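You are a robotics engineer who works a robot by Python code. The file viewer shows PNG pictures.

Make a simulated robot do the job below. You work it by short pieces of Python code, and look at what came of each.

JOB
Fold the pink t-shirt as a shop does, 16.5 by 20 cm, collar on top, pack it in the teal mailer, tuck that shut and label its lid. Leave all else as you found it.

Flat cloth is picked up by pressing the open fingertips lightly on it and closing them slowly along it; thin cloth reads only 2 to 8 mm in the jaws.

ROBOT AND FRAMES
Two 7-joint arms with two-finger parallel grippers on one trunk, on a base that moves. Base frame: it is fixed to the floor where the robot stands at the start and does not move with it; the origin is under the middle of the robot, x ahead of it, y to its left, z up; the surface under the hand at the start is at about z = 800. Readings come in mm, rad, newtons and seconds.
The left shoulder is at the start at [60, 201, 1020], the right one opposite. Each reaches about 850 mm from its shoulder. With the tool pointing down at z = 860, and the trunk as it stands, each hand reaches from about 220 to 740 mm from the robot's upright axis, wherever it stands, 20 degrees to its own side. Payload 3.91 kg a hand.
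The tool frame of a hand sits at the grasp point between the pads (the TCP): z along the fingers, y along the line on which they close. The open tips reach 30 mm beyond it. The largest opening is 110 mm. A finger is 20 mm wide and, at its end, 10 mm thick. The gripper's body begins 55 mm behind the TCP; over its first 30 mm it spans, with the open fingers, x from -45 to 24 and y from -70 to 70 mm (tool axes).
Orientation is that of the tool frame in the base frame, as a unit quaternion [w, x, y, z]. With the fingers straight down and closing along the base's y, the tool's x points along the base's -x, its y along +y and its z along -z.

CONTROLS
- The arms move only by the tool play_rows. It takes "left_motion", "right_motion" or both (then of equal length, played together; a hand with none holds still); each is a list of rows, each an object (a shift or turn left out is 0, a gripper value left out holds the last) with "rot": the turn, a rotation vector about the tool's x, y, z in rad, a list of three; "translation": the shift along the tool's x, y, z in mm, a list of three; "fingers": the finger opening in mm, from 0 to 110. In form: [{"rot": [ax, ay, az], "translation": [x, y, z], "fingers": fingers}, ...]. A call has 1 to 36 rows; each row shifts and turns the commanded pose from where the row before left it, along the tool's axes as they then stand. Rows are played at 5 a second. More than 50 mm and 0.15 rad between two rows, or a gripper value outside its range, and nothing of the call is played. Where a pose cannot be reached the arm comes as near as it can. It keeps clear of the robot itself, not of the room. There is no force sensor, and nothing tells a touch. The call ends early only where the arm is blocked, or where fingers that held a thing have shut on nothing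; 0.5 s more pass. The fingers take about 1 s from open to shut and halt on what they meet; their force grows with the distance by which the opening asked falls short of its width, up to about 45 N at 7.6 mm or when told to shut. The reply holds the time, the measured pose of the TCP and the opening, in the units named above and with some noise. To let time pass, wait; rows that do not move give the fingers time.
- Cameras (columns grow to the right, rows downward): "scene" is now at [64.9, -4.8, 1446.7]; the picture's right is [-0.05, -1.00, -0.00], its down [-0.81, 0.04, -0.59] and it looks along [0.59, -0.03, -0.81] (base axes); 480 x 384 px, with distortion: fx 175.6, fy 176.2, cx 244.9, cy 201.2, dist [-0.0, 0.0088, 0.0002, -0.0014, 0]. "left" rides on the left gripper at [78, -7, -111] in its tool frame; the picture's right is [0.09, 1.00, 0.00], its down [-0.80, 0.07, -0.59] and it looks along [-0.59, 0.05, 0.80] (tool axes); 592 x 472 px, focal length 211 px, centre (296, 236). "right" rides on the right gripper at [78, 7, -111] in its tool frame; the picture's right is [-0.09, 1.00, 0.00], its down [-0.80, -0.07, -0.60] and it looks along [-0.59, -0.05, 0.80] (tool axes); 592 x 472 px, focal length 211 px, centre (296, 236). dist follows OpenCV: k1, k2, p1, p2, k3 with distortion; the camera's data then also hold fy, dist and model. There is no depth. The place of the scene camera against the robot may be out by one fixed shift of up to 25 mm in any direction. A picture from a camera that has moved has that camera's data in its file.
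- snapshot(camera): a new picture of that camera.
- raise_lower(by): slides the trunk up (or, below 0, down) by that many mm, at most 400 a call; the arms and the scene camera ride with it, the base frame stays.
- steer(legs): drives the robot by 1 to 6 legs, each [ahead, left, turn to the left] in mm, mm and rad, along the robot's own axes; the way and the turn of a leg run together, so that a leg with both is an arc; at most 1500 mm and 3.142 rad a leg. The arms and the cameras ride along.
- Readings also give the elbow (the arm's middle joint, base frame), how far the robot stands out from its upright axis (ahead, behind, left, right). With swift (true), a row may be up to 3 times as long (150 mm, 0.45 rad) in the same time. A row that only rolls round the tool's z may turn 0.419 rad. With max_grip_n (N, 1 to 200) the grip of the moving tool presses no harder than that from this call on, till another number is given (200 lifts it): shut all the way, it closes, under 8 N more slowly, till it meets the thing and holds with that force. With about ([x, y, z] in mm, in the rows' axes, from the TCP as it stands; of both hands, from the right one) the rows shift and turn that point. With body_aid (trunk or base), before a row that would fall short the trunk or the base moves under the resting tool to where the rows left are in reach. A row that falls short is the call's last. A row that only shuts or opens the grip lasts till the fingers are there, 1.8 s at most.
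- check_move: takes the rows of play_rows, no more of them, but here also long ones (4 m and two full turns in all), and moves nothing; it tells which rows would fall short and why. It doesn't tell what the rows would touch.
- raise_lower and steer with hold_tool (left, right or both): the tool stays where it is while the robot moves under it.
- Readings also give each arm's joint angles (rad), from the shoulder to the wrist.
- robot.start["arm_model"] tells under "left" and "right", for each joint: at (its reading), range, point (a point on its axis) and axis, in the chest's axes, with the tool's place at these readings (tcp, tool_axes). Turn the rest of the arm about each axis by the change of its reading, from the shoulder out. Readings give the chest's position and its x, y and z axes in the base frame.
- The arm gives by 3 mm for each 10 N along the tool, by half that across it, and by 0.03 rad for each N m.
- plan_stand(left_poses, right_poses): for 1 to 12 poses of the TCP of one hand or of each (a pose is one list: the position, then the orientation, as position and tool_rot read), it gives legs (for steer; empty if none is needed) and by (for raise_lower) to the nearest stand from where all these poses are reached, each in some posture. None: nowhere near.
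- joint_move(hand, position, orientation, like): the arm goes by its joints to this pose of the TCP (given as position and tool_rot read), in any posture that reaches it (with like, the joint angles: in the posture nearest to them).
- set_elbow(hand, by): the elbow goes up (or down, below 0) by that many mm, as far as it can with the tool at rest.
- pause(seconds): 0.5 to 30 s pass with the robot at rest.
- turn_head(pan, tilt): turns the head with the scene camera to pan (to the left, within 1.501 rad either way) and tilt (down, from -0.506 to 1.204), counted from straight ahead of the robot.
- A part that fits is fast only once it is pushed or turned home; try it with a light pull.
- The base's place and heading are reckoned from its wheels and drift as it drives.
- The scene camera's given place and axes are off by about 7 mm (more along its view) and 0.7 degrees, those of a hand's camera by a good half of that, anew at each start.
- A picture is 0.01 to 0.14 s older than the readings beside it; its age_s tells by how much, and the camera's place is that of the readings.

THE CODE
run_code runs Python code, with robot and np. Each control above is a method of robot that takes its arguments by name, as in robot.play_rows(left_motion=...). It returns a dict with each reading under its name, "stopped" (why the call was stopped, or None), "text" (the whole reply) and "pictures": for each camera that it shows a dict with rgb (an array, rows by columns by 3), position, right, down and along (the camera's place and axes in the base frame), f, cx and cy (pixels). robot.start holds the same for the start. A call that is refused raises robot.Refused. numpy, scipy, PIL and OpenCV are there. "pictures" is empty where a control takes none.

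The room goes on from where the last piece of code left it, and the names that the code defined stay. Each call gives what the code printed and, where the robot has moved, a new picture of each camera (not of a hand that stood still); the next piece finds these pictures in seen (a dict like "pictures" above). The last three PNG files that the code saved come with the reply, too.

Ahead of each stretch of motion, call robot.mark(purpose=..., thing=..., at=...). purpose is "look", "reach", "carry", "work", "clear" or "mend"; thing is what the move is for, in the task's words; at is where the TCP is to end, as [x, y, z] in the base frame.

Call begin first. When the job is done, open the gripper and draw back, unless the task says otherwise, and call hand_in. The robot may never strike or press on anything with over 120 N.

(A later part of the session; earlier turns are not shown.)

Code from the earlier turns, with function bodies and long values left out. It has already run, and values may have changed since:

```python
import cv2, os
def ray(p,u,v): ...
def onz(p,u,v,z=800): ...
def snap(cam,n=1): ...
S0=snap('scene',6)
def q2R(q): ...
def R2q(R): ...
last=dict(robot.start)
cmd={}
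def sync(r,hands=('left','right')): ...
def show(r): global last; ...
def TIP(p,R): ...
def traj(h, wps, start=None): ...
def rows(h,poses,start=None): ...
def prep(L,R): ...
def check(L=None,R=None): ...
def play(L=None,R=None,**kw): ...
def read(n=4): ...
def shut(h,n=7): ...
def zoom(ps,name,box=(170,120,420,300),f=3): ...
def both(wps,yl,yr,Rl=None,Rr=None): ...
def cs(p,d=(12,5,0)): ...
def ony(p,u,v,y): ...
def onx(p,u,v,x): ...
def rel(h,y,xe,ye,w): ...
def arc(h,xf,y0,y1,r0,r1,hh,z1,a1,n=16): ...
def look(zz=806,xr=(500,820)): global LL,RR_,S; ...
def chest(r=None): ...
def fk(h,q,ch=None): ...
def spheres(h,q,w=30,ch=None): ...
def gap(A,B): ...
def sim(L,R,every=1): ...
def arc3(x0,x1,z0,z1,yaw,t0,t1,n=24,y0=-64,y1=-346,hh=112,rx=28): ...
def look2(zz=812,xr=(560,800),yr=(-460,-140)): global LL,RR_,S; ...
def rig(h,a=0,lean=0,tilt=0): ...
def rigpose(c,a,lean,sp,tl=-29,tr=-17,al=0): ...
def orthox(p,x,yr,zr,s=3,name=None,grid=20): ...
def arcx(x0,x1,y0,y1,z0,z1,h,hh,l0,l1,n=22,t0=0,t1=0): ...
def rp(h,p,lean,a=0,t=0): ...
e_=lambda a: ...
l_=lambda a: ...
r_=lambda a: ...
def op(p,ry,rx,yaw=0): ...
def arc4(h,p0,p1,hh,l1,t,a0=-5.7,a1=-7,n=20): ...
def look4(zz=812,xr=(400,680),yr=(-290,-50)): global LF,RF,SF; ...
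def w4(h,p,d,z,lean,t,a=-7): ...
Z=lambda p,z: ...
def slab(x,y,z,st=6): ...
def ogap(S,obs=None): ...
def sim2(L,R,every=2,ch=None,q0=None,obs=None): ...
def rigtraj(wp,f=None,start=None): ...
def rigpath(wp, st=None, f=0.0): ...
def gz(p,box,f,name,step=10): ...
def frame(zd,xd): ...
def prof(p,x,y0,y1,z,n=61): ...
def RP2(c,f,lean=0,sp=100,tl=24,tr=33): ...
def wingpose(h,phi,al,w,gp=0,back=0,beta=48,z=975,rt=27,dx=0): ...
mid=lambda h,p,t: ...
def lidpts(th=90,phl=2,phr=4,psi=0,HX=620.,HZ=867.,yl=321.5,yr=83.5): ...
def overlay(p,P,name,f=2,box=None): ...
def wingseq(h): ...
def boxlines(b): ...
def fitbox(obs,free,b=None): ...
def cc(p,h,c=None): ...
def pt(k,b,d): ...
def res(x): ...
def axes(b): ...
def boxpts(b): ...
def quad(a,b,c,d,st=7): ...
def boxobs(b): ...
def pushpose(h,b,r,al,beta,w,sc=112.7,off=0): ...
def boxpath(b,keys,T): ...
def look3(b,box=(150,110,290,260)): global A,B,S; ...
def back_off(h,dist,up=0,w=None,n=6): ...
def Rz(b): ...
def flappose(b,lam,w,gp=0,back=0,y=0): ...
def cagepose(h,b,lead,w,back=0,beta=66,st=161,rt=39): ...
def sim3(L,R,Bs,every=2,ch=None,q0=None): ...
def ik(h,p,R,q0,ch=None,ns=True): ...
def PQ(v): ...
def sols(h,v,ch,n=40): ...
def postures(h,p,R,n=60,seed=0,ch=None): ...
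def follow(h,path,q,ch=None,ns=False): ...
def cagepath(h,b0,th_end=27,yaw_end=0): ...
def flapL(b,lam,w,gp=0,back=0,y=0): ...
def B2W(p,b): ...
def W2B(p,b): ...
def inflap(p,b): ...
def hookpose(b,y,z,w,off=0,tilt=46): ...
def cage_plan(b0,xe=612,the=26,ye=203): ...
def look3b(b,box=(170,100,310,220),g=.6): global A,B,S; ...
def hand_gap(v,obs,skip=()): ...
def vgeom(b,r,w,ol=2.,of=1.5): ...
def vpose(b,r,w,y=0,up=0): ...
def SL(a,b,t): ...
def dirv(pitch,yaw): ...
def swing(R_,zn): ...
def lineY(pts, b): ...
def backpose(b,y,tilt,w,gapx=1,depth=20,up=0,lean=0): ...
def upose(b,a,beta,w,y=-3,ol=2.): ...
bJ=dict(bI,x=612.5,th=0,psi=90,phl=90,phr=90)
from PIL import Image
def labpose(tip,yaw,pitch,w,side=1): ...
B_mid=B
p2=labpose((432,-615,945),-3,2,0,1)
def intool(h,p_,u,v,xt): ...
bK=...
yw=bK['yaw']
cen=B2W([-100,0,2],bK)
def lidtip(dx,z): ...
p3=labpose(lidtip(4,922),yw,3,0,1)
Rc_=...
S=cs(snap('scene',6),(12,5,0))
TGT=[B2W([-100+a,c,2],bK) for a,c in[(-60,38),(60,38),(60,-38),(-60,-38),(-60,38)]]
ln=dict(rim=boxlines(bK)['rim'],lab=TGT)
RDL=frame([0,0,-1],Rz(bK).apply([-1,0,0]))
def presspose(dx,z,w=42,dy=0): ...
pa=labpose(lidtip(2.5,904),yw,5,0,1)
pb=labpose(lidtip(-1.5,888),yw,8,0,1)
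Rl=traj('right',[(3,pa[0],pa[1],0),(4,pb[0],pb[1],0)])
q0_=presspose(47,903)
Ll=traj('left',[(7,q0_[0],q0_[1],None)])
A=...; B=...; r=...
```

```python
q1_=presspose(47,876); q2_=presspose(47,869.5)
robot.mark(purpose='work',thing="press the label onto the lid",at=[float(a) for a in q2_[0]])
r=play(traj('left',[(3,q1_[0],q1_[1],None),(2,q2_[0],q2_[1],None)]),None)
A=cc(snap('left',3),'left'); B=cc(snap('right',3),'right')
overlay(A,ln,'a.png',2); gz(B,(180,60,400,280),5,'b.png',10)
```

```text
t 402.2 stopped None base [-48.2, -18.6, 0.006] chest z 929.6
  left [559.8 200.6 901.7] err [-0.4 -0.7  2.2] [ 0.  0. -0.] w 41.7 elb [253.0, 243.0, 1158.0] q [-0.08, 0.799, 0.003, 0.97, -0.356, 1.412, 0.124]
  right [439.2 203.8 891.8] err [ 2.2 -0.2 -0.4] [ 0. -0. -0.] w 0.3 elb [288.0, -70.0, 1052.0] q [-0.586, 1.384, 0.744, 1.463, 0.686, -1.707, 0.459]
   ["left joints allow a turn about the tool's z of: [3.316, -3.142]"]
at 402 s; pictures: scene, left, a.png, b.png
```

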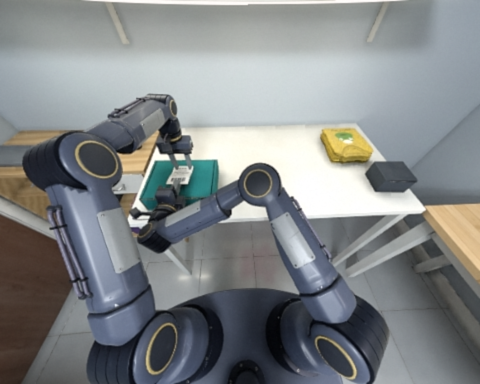

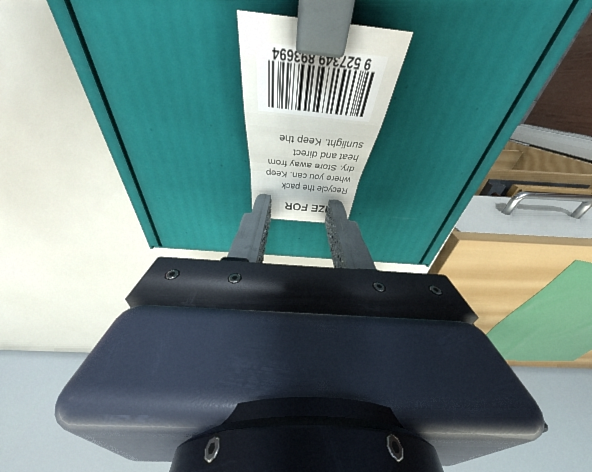

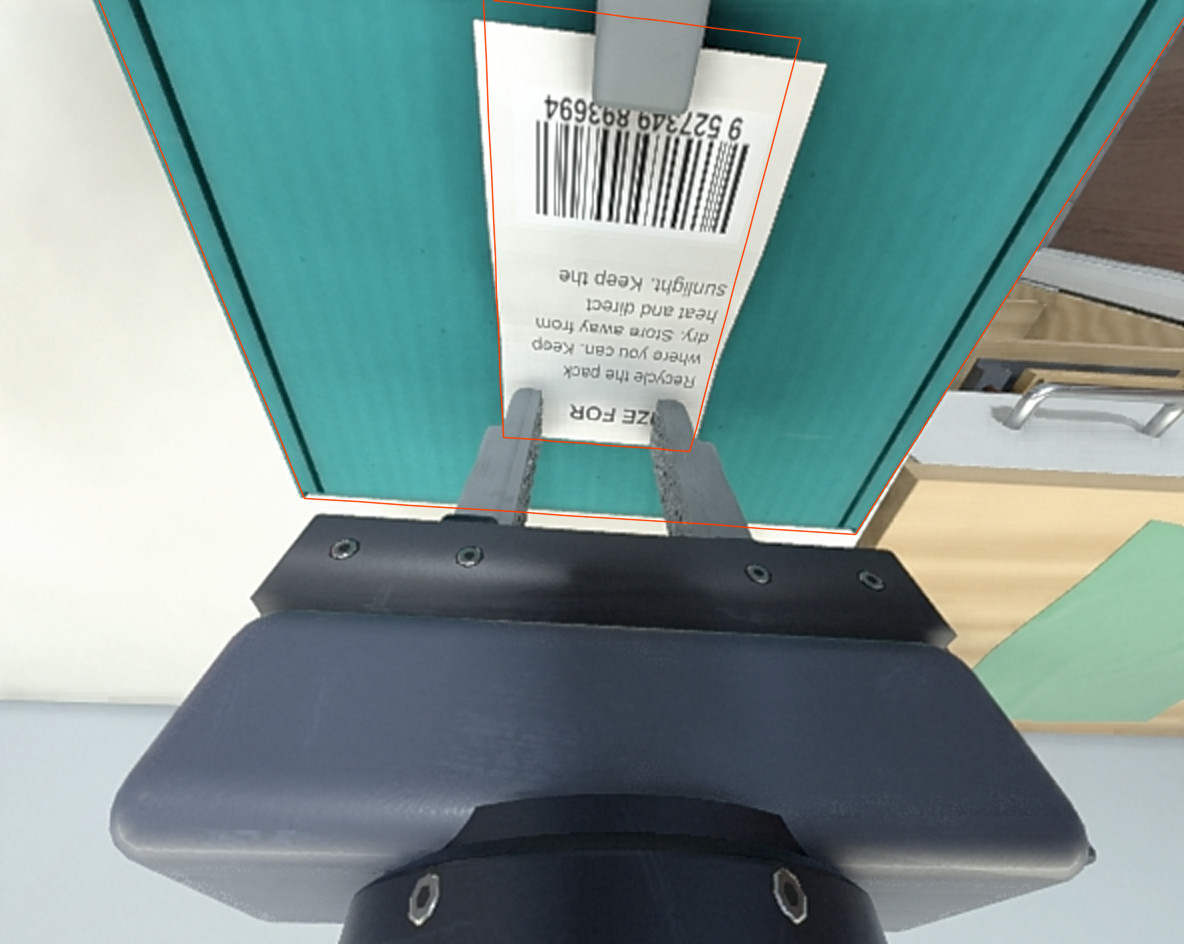

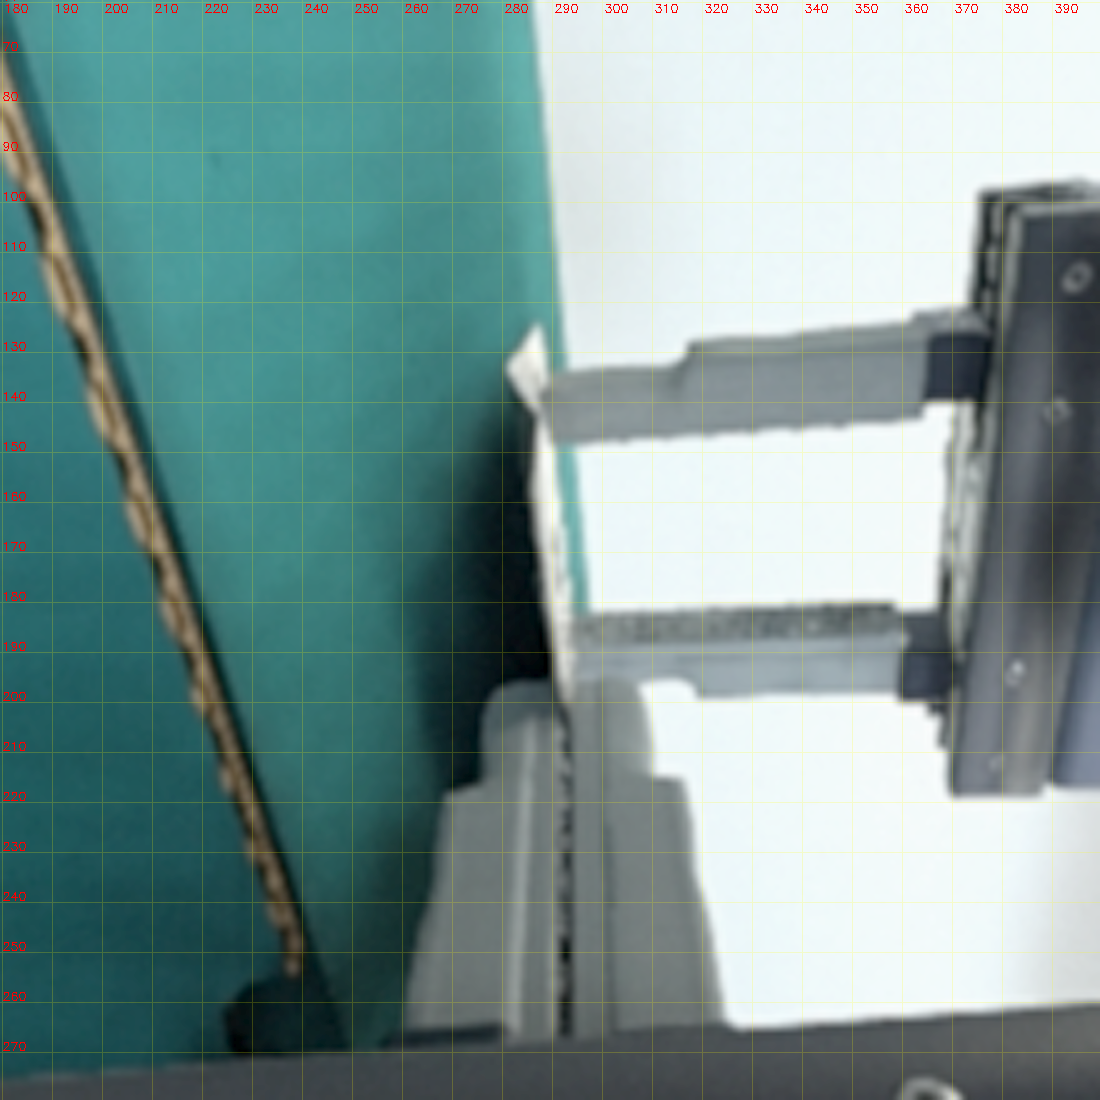

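```python
p,R_,w=cmd['right']; zt=R_.apply([0,0,1])
Ro=[[p+[0,0,3.5],R_,12.],[p+[0,0,4.5],R_,12.],[p+[0,0,4.5],R_,12.]]
e1=p+[0,0,4.5]-zt*45; e2=labpose((400,120,925),yw,8,12,1); e3=labpose((420,-90,965),yw,8,12,1)
Ro+=traj('right',[(4,e1,R_,12),(4,e2[0],R_,12),(6,e3[0],R_,12)],Ro[-1])
for v in Ro[9:]: v[2]=60.
r=check(None,Ro)
print([hand_gap(v,boxobs(bK))['finger'][0] for v in Ro])
if 'every row' in r['text']:
    robot.mark(purpose='clear',thing="let go of the label",at=[float(a) for a in e3[0]])
    r=play(None,Ro[:7])
    A=cc(snap('left',3),'left'); B=cc(snap('right',3),'right')
    overlay(A,ln,'a.png',2); gz(B,(180,60,400,280),5,'b.png',10)
```

```text
right 17 rows; max step 43.3 0.0
every row is in reach
[2.7, 3.7, 3.7, 4.2, 6.4, 10.9, 13.4, 17.7, 24.8, 14.9, 20.9, 25.9, 31.4, 52.5, 85.4, 123.6, 165.0]
t 404.2 stopped None base [-48.2, -18.6, 0.006] chest z 929.9
  left [559.8 200.5 901.6] err [-0.4 -0.8  2.1] [-0.  0. -0.] w 41.7 elb [253.0, 243.0, 1158.0] q [-0.082, 0.803, 0.002, 0.969, -0.358, 1.412, 0.126]
  right [394.1 204.6 902.6] err [ 1.6 -0.3 -0.3] [ 0. -0. -0.] w 12.2 elb [280.0, -61.0, 1060.0] q [-0.63, 1.372, 0.794, 1.545, 0.724, -1.824, 0.478]
   ["right joints allow a turn about the tool's z of: [3.316, -3.665]"]
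at 404 s; pictures: scene, right, a.png, b.png
```

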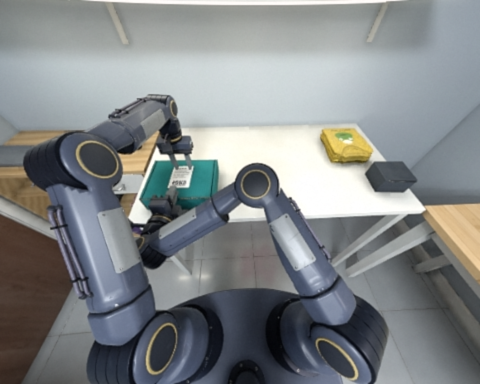

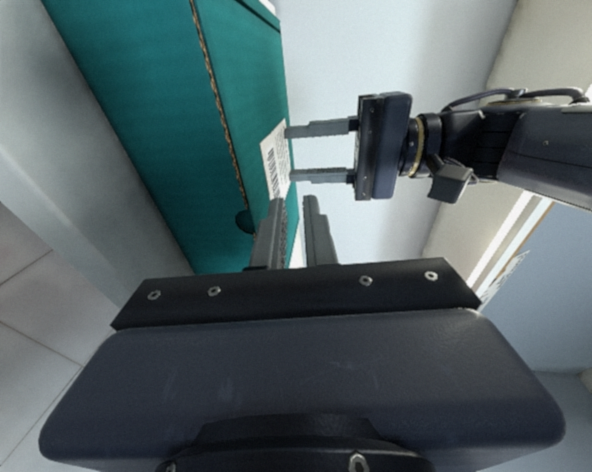

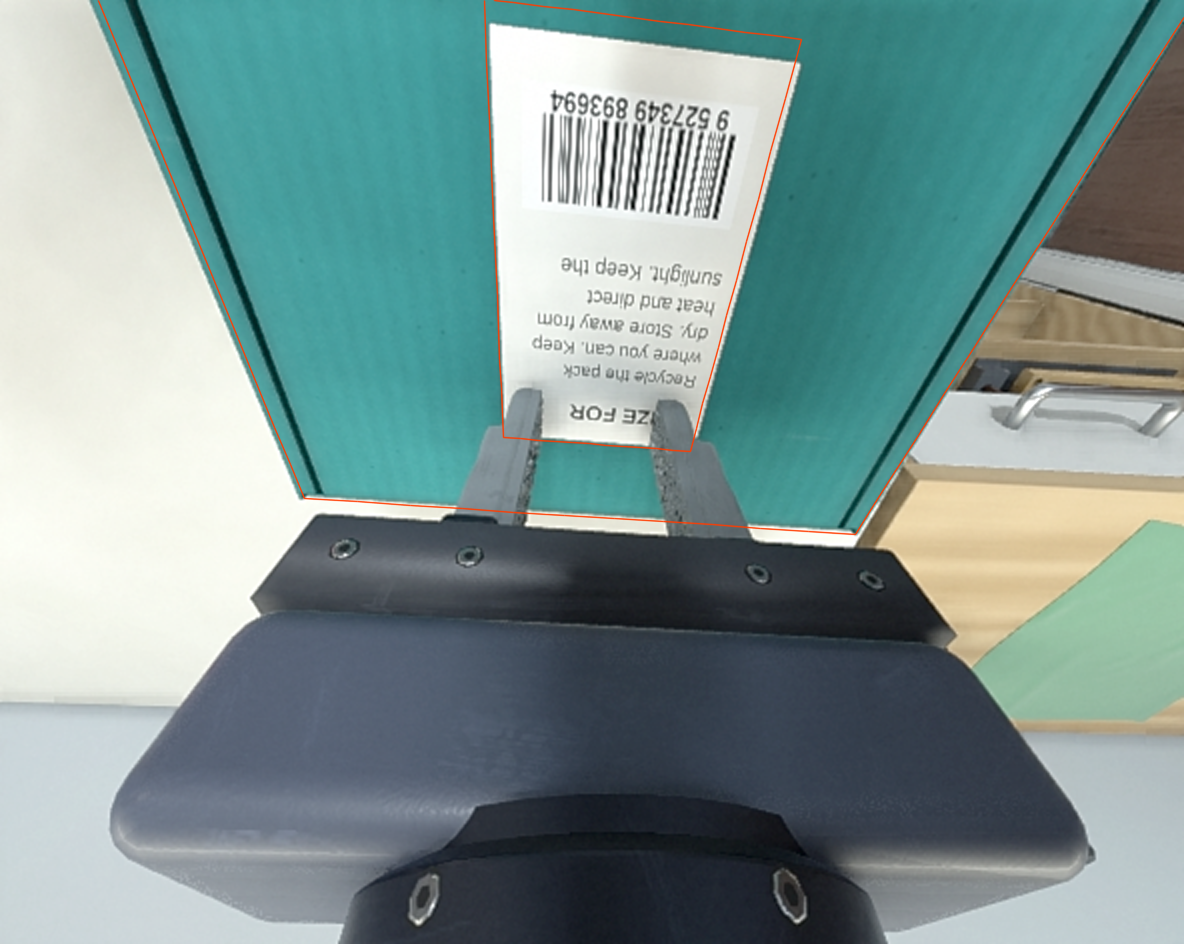

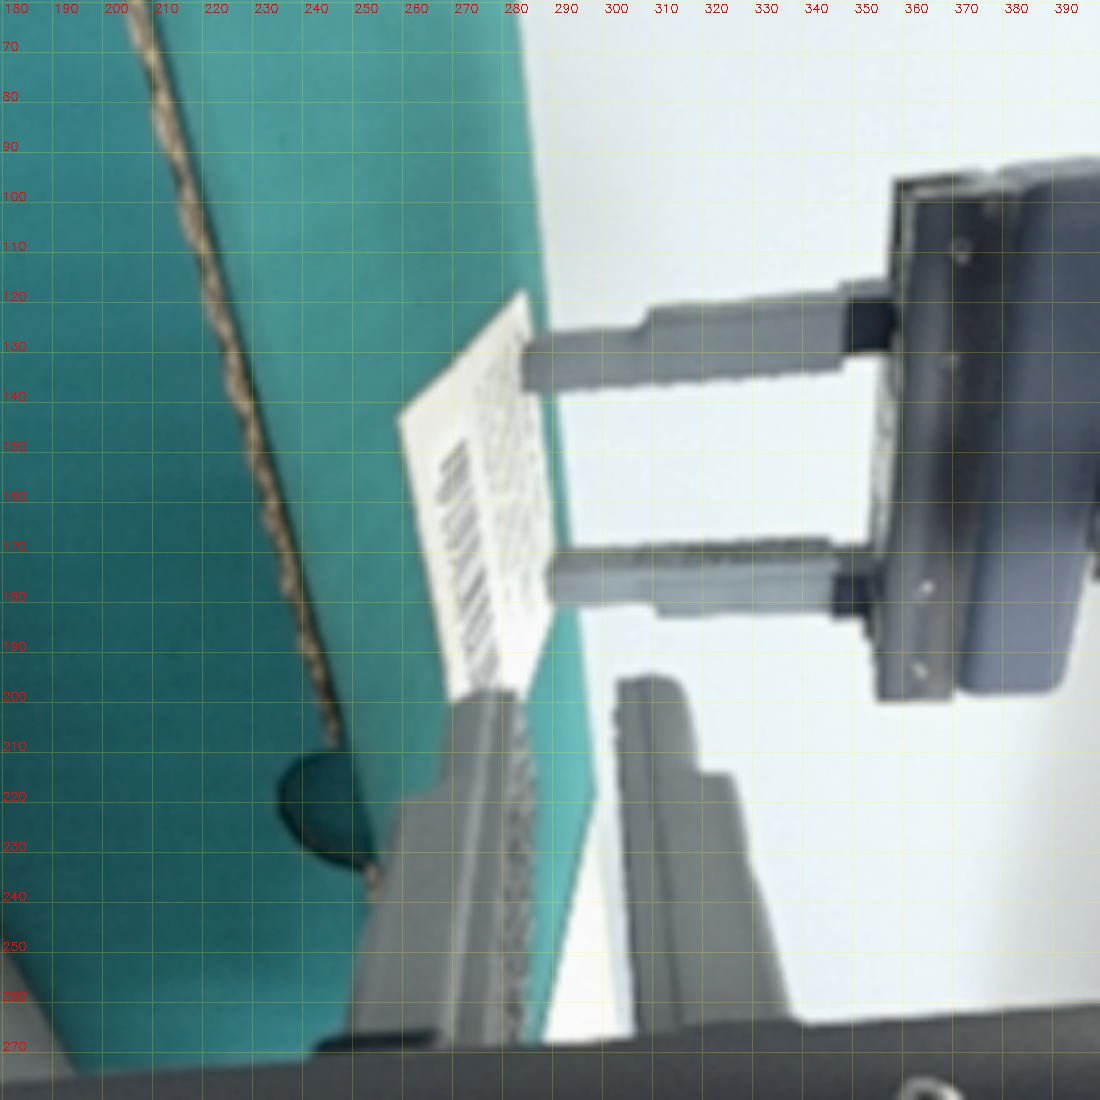

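```python
Lq=[]; st=list(cmd['left']); x0=47
for dx in(14,-14,-42):
    a=presspose(x0-3,879); b_=presspose(dx+3,879); c=presspose(dx,869.2)
    seg=traj('left',[(2,a[0],RDL,None),(2,b_[0],RDL,None),(2,c[0],RDL,None)],st)+[c,c]
    for v in seg: v[2]=42.
    Lq+=seg; st=seg[-1]; x0=dx
cmd['left'][2]=42.
r=check(Lq,Ro[7:])
if 'every row' in r['text']:
    robot.mark(purpose='work',thing="press the label onto the lid",at=[float(a) for a in Lq[-1][0]])
    r=play(Lq[:8],Ro[7:15]); r=play(Lq[8:16],Ro[15:]); r=play(Lq[16:],None)
    A=cc(snap('left',3),'left'); overlay(A,ln,'a.png',2)
```

```text
left 24 rows; max step 13.5 0.0
right 24 rows; max step 43.3 0.0
every row is in reach
t 406.8 stopped None base [-48.2, -18.6, 0.006] chest z 929.2
  left [526.9 200.8 901.6] err [-0.3 -1.2  2.4] [-0.  0. -0.] w 41.7 elb [226.0, 253.0, 1180.0] q [-0.086, 0.695, 0.0, 1.155, -0.361, 1.337, 0.155]
  right [378.7  -7.6 954.9] err [ 1.3  0.3 -0.9] [-0. -0. -0.] w 60.0 elb [215.0, -224.0, 1200.0] q [-0.421, 0.716, 0.613, 2.262, 0.942, -1.623, 0.782]
   ["left joints allow a turn about the tool's z of: [3.491, -3.491]", "right joints allow a turn about the tool's z of: [2.618, -4.014]"]
t 408.5 stopped None base [-48.2, -18.6, 0.006] chest z 929.2
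  left [499.5 201.6 901.5] err [ 0.3 -1.   2.3] [-0.  0. -0.] w 41.8 elb [204.0, 259.0, 1196.0] q [-0.091, 0.611, -0.003, 1.297, -0.365, 1.283, 0.178]
  right [390.9 -88.6 969.1] err [ 0.6  0.8 -0.1] [-0. -0. -0.] w 60.0 elb [163.0, -300.0, 1222.0] q [-0.18, 0.469, 0.613, 2.414, 0.826, -1.415, 0.789]
   ["left joints allow a turn about the tool's z of: [3.491, -3.665]", "right joints allow a turn about the tool's z of: [2.967, -4.014]"]
t 410.2 stopped None base [-48.2, -18.6, 0.006] chest z 929.1
  left [470.9 202.2 901.2] err [-0.3 -1.   2. ] [ 0.  0. -0.] w 41.7 elb [181.0, 265.0, 1209.0] q [-0.096, 0.529, -0.007, 1.428, -0.367, 1.237, 0.197]
  right [391.3 -89.5 969.2] err [ 1.  -0.1  0. ] [-0. -0. -0.] w 60.0 elb [163.0, -300.0, 1222.0] q [-0.178, 0.468, 0.613, 2.416, 0.824, -1.414, 0.789]
   ["left joints allow a turn about the tool's z of: [3.491, -3.665]"]
at 410 s; pictures: scene, right, left, a.png
```

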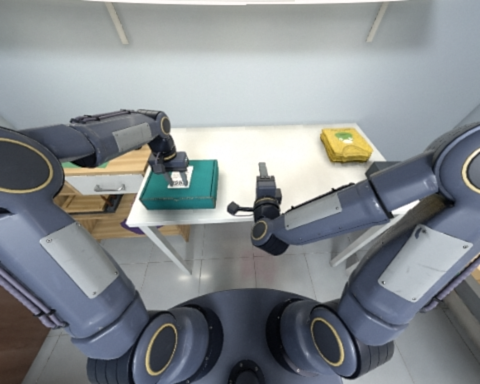

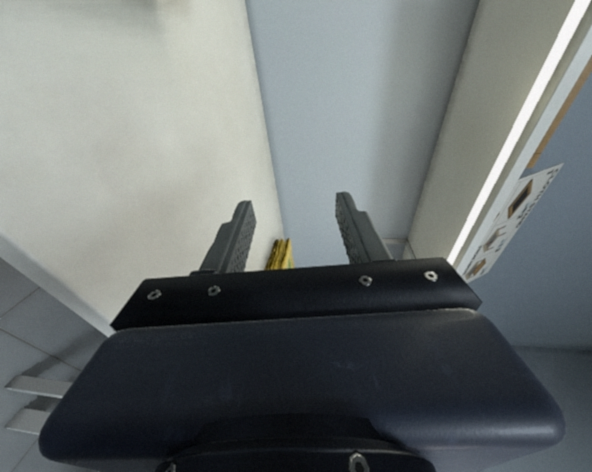

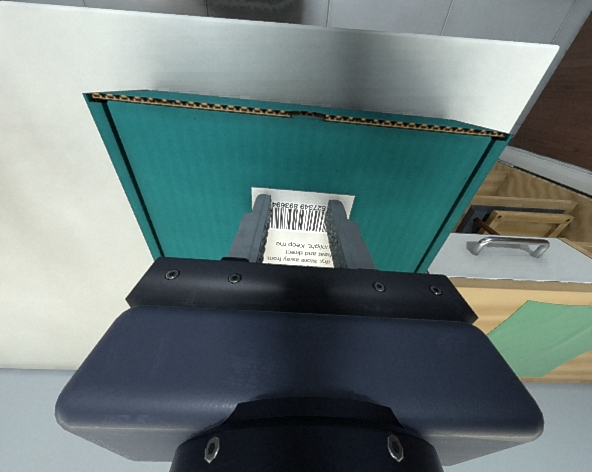

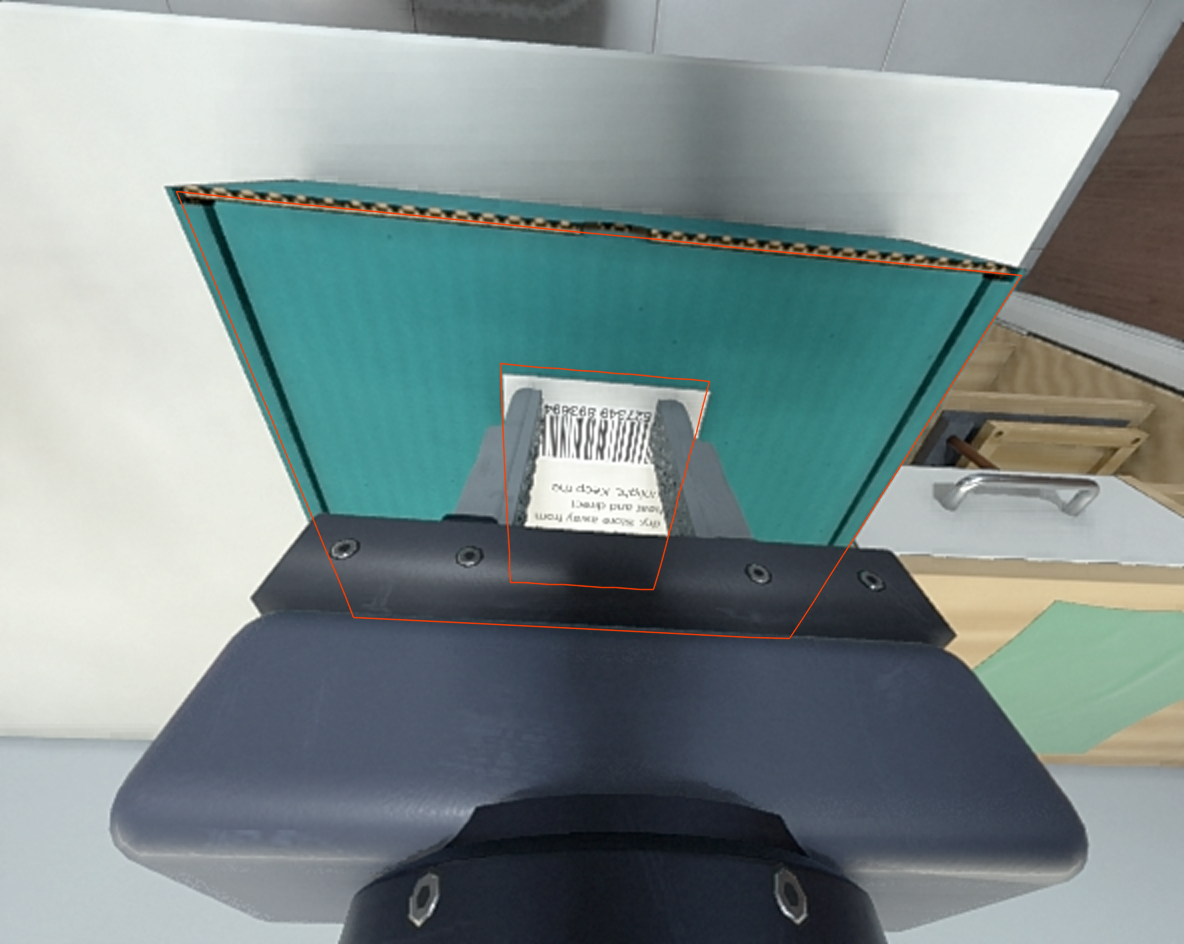

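```python
p,R_,w=cmd['left']; RE=frame(dirv(68,0),[-1,0,0])
Le=traj('left',[(2,p+[0,0,18],R_,42),(7,(430,225,1020),RE,42)])
for v in Le[2:]: v[2]=90.
r=check(Le,None)
if 'every row' in r['text']:
    robot.mark(purpose='clear',thing="draw back from the labelled mailer",at=[430,225,1020])
    r=play(Le,None)
    A=cc(snap('left',4),'left'); S=cs(snap('scene',8),(12,5,0))
    Image.fromarray(A['rgb'].astype(np.uint8)).resize((1184,944),Image.LANCZOS).save('a.png')
    Image.fromarray(S['rgb'].astype(np.uint8)).resize((1200,960),Image.LANCZOS).save('b.png')
```

```text
left 9 rows; max step 21.6 0.055
every row is in reach
t 412.6 stopped None base [-48.2, -18.6, 0.006] chest z 929.1
  left [ 430.   224.6 1020.5] err [ 0.  -0.4  0.5] [ 0. -0.  0.] w 89.9 elb [48.0, 290.0, 1247.1] q [-0.155, 0.112, 0.009, 1.639, -0.436, 1.079, 0.234]
  right [391.2 -89.3 969.2] err [0.9 0.1 0. ] [-0. -0. -0.] w 60.0 elb [163.0, -300.0, 1222.0] q [-0.176, 0.468, 0.611, 2.414, 0.822, -1.412, 0.789]
   ["left joints allow a turn about the tool's z of: [3.316, -2.793]"]
at 413 s; pictures: scene, left, a.png, b.png
```

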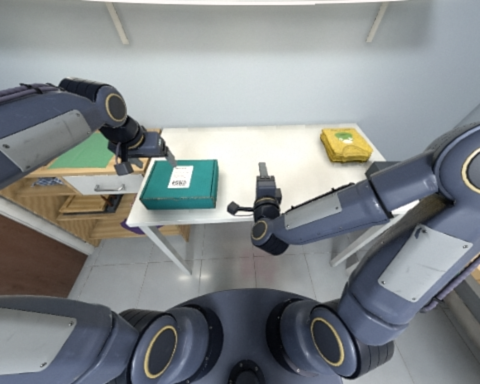

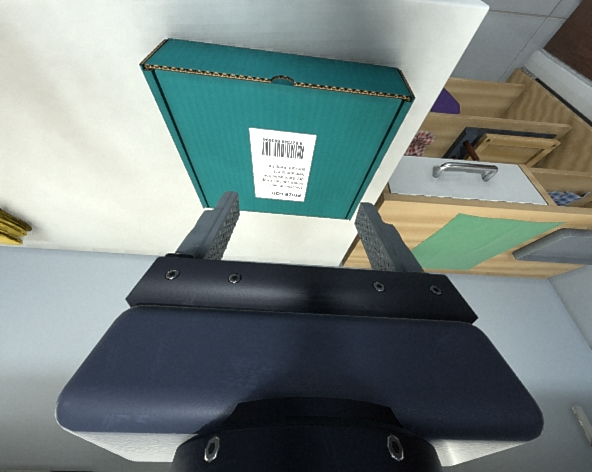

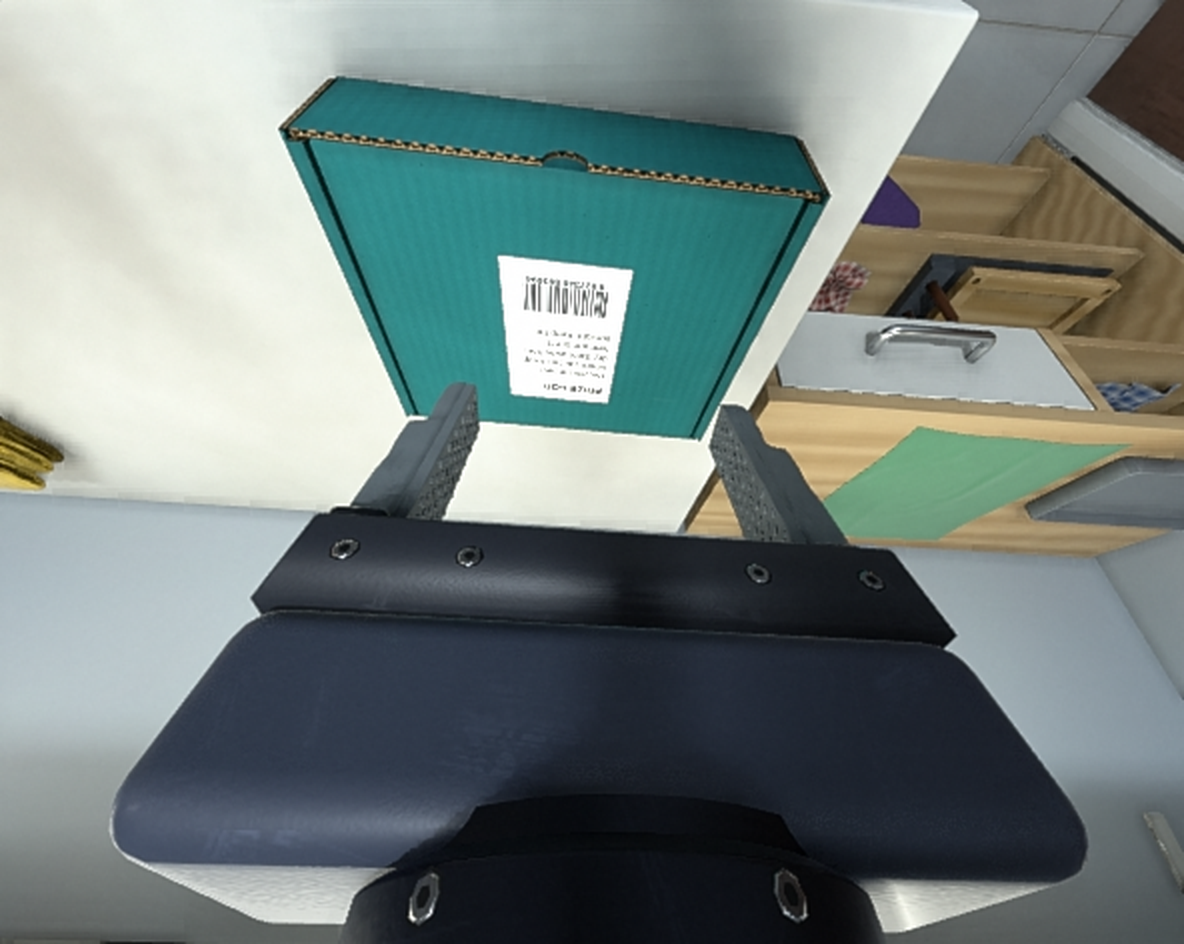

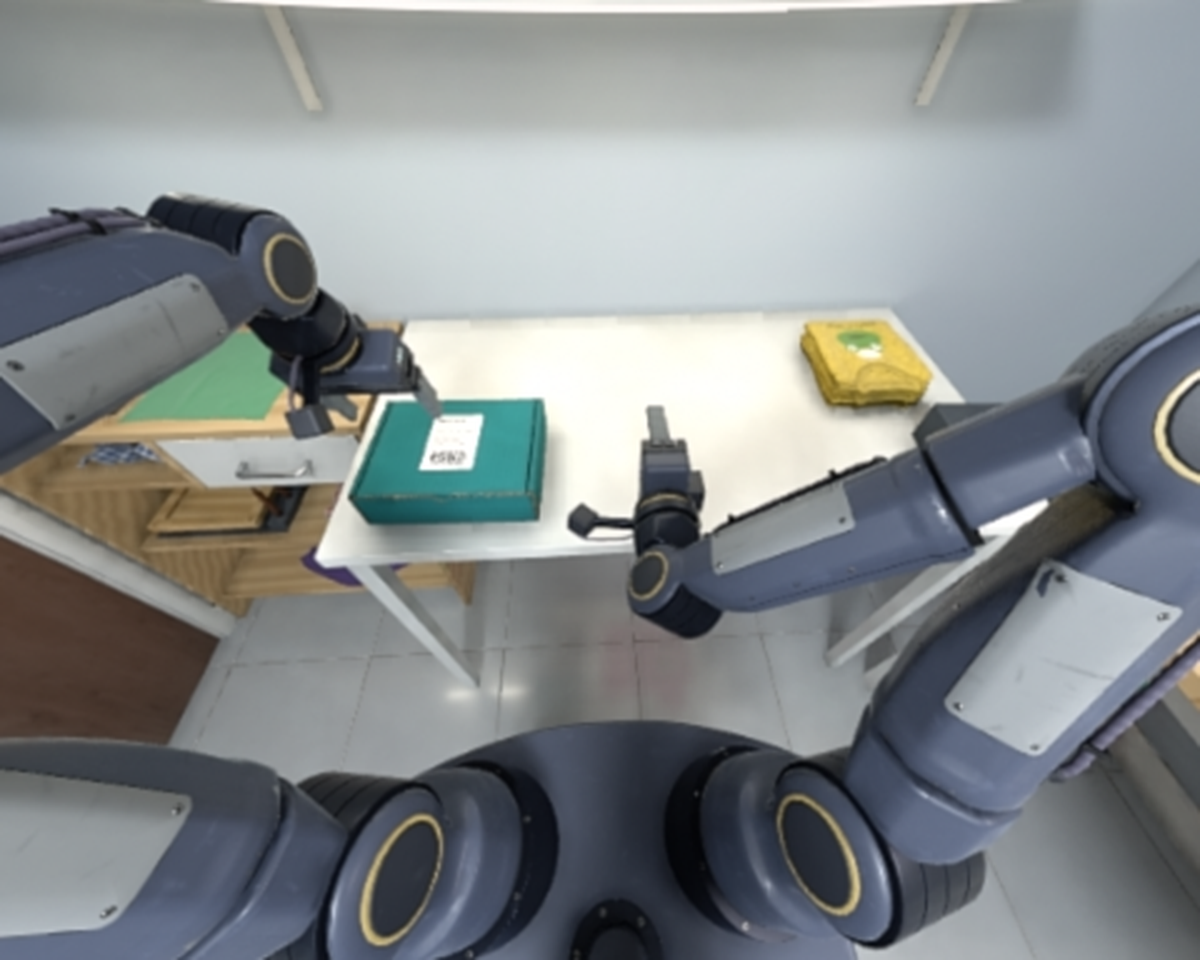

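```python
A0=A
r=robot.pause(seconds=5)
A=cc(snap('left',4),'left')
ga,gb=[cv2.cvtColor(p_['rgb'].astype(np.uint8),cv2.COLOR_RGB2GRAY).astype(np.float32)[60:200,170:390] for p_ in(A0,A)]
print('shift px',cv2.phaseCorrelate(ga,gb))
print('label corners',[W2B(onz(A,u,v,871.7),bK).round(1)[:2] for u,v in[(249,128),(317,134.5),(304.5,202),(255,197.5)]])
S0c=cs(S0,(12,5,0)); S=cs(snap('scene',6),(12,5,0))
print('mailer front bottom corners, start',[onz(S0c,u/2.5,v/2.5,800).round() for u,v in[(398,576),(557,570)]],'now',[onz(S,u/2.5,v/2.5,800).round() for u,v in[(371,523),(539,520)]])
gz(A,(120,20,440,240),3,'a.png',40)
```

```text
shift px ((0.7140170065033971, 0.5537586441555362), 0.804909874951398)
label corners [array([-156.1,  -37.3]), array([-157.2,   39.4]), array([-40.1,  40.4]), array([-40.4, -38.6])]
mailer front bottom corners, start [array([417., 331., 800.]), array([415.,  74., 800.])] now [array([411., 326., 800.]), array([405.,  74., 800.])]
at 418 s; pictures: scene, a.png
```

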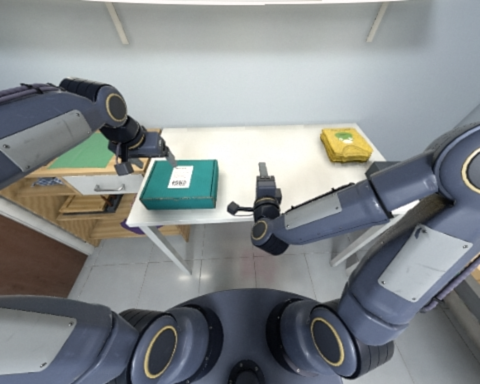

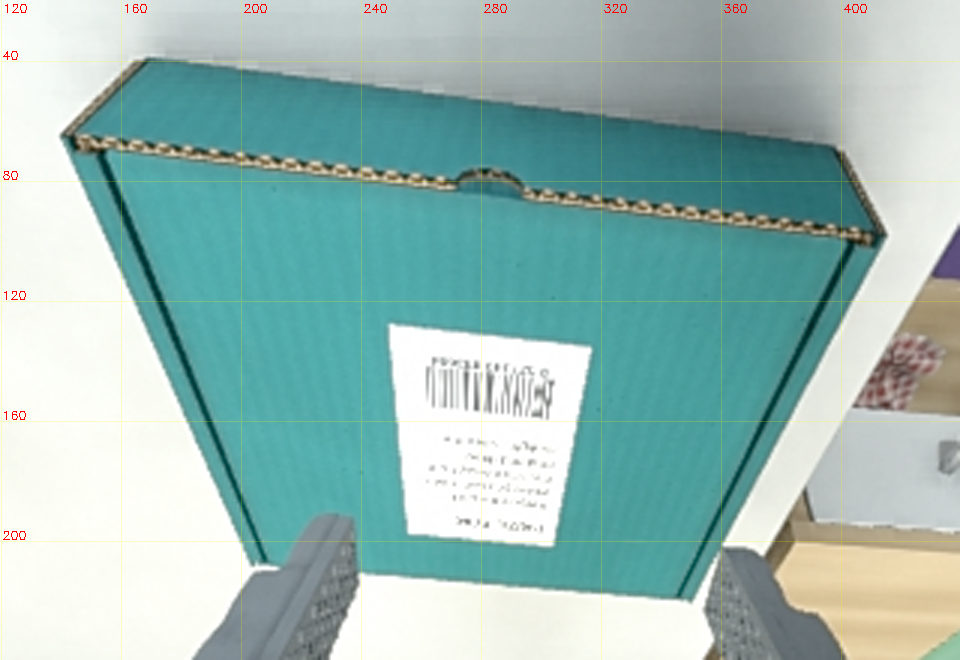

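Request:
hand_in()

```text
Handed in.
```

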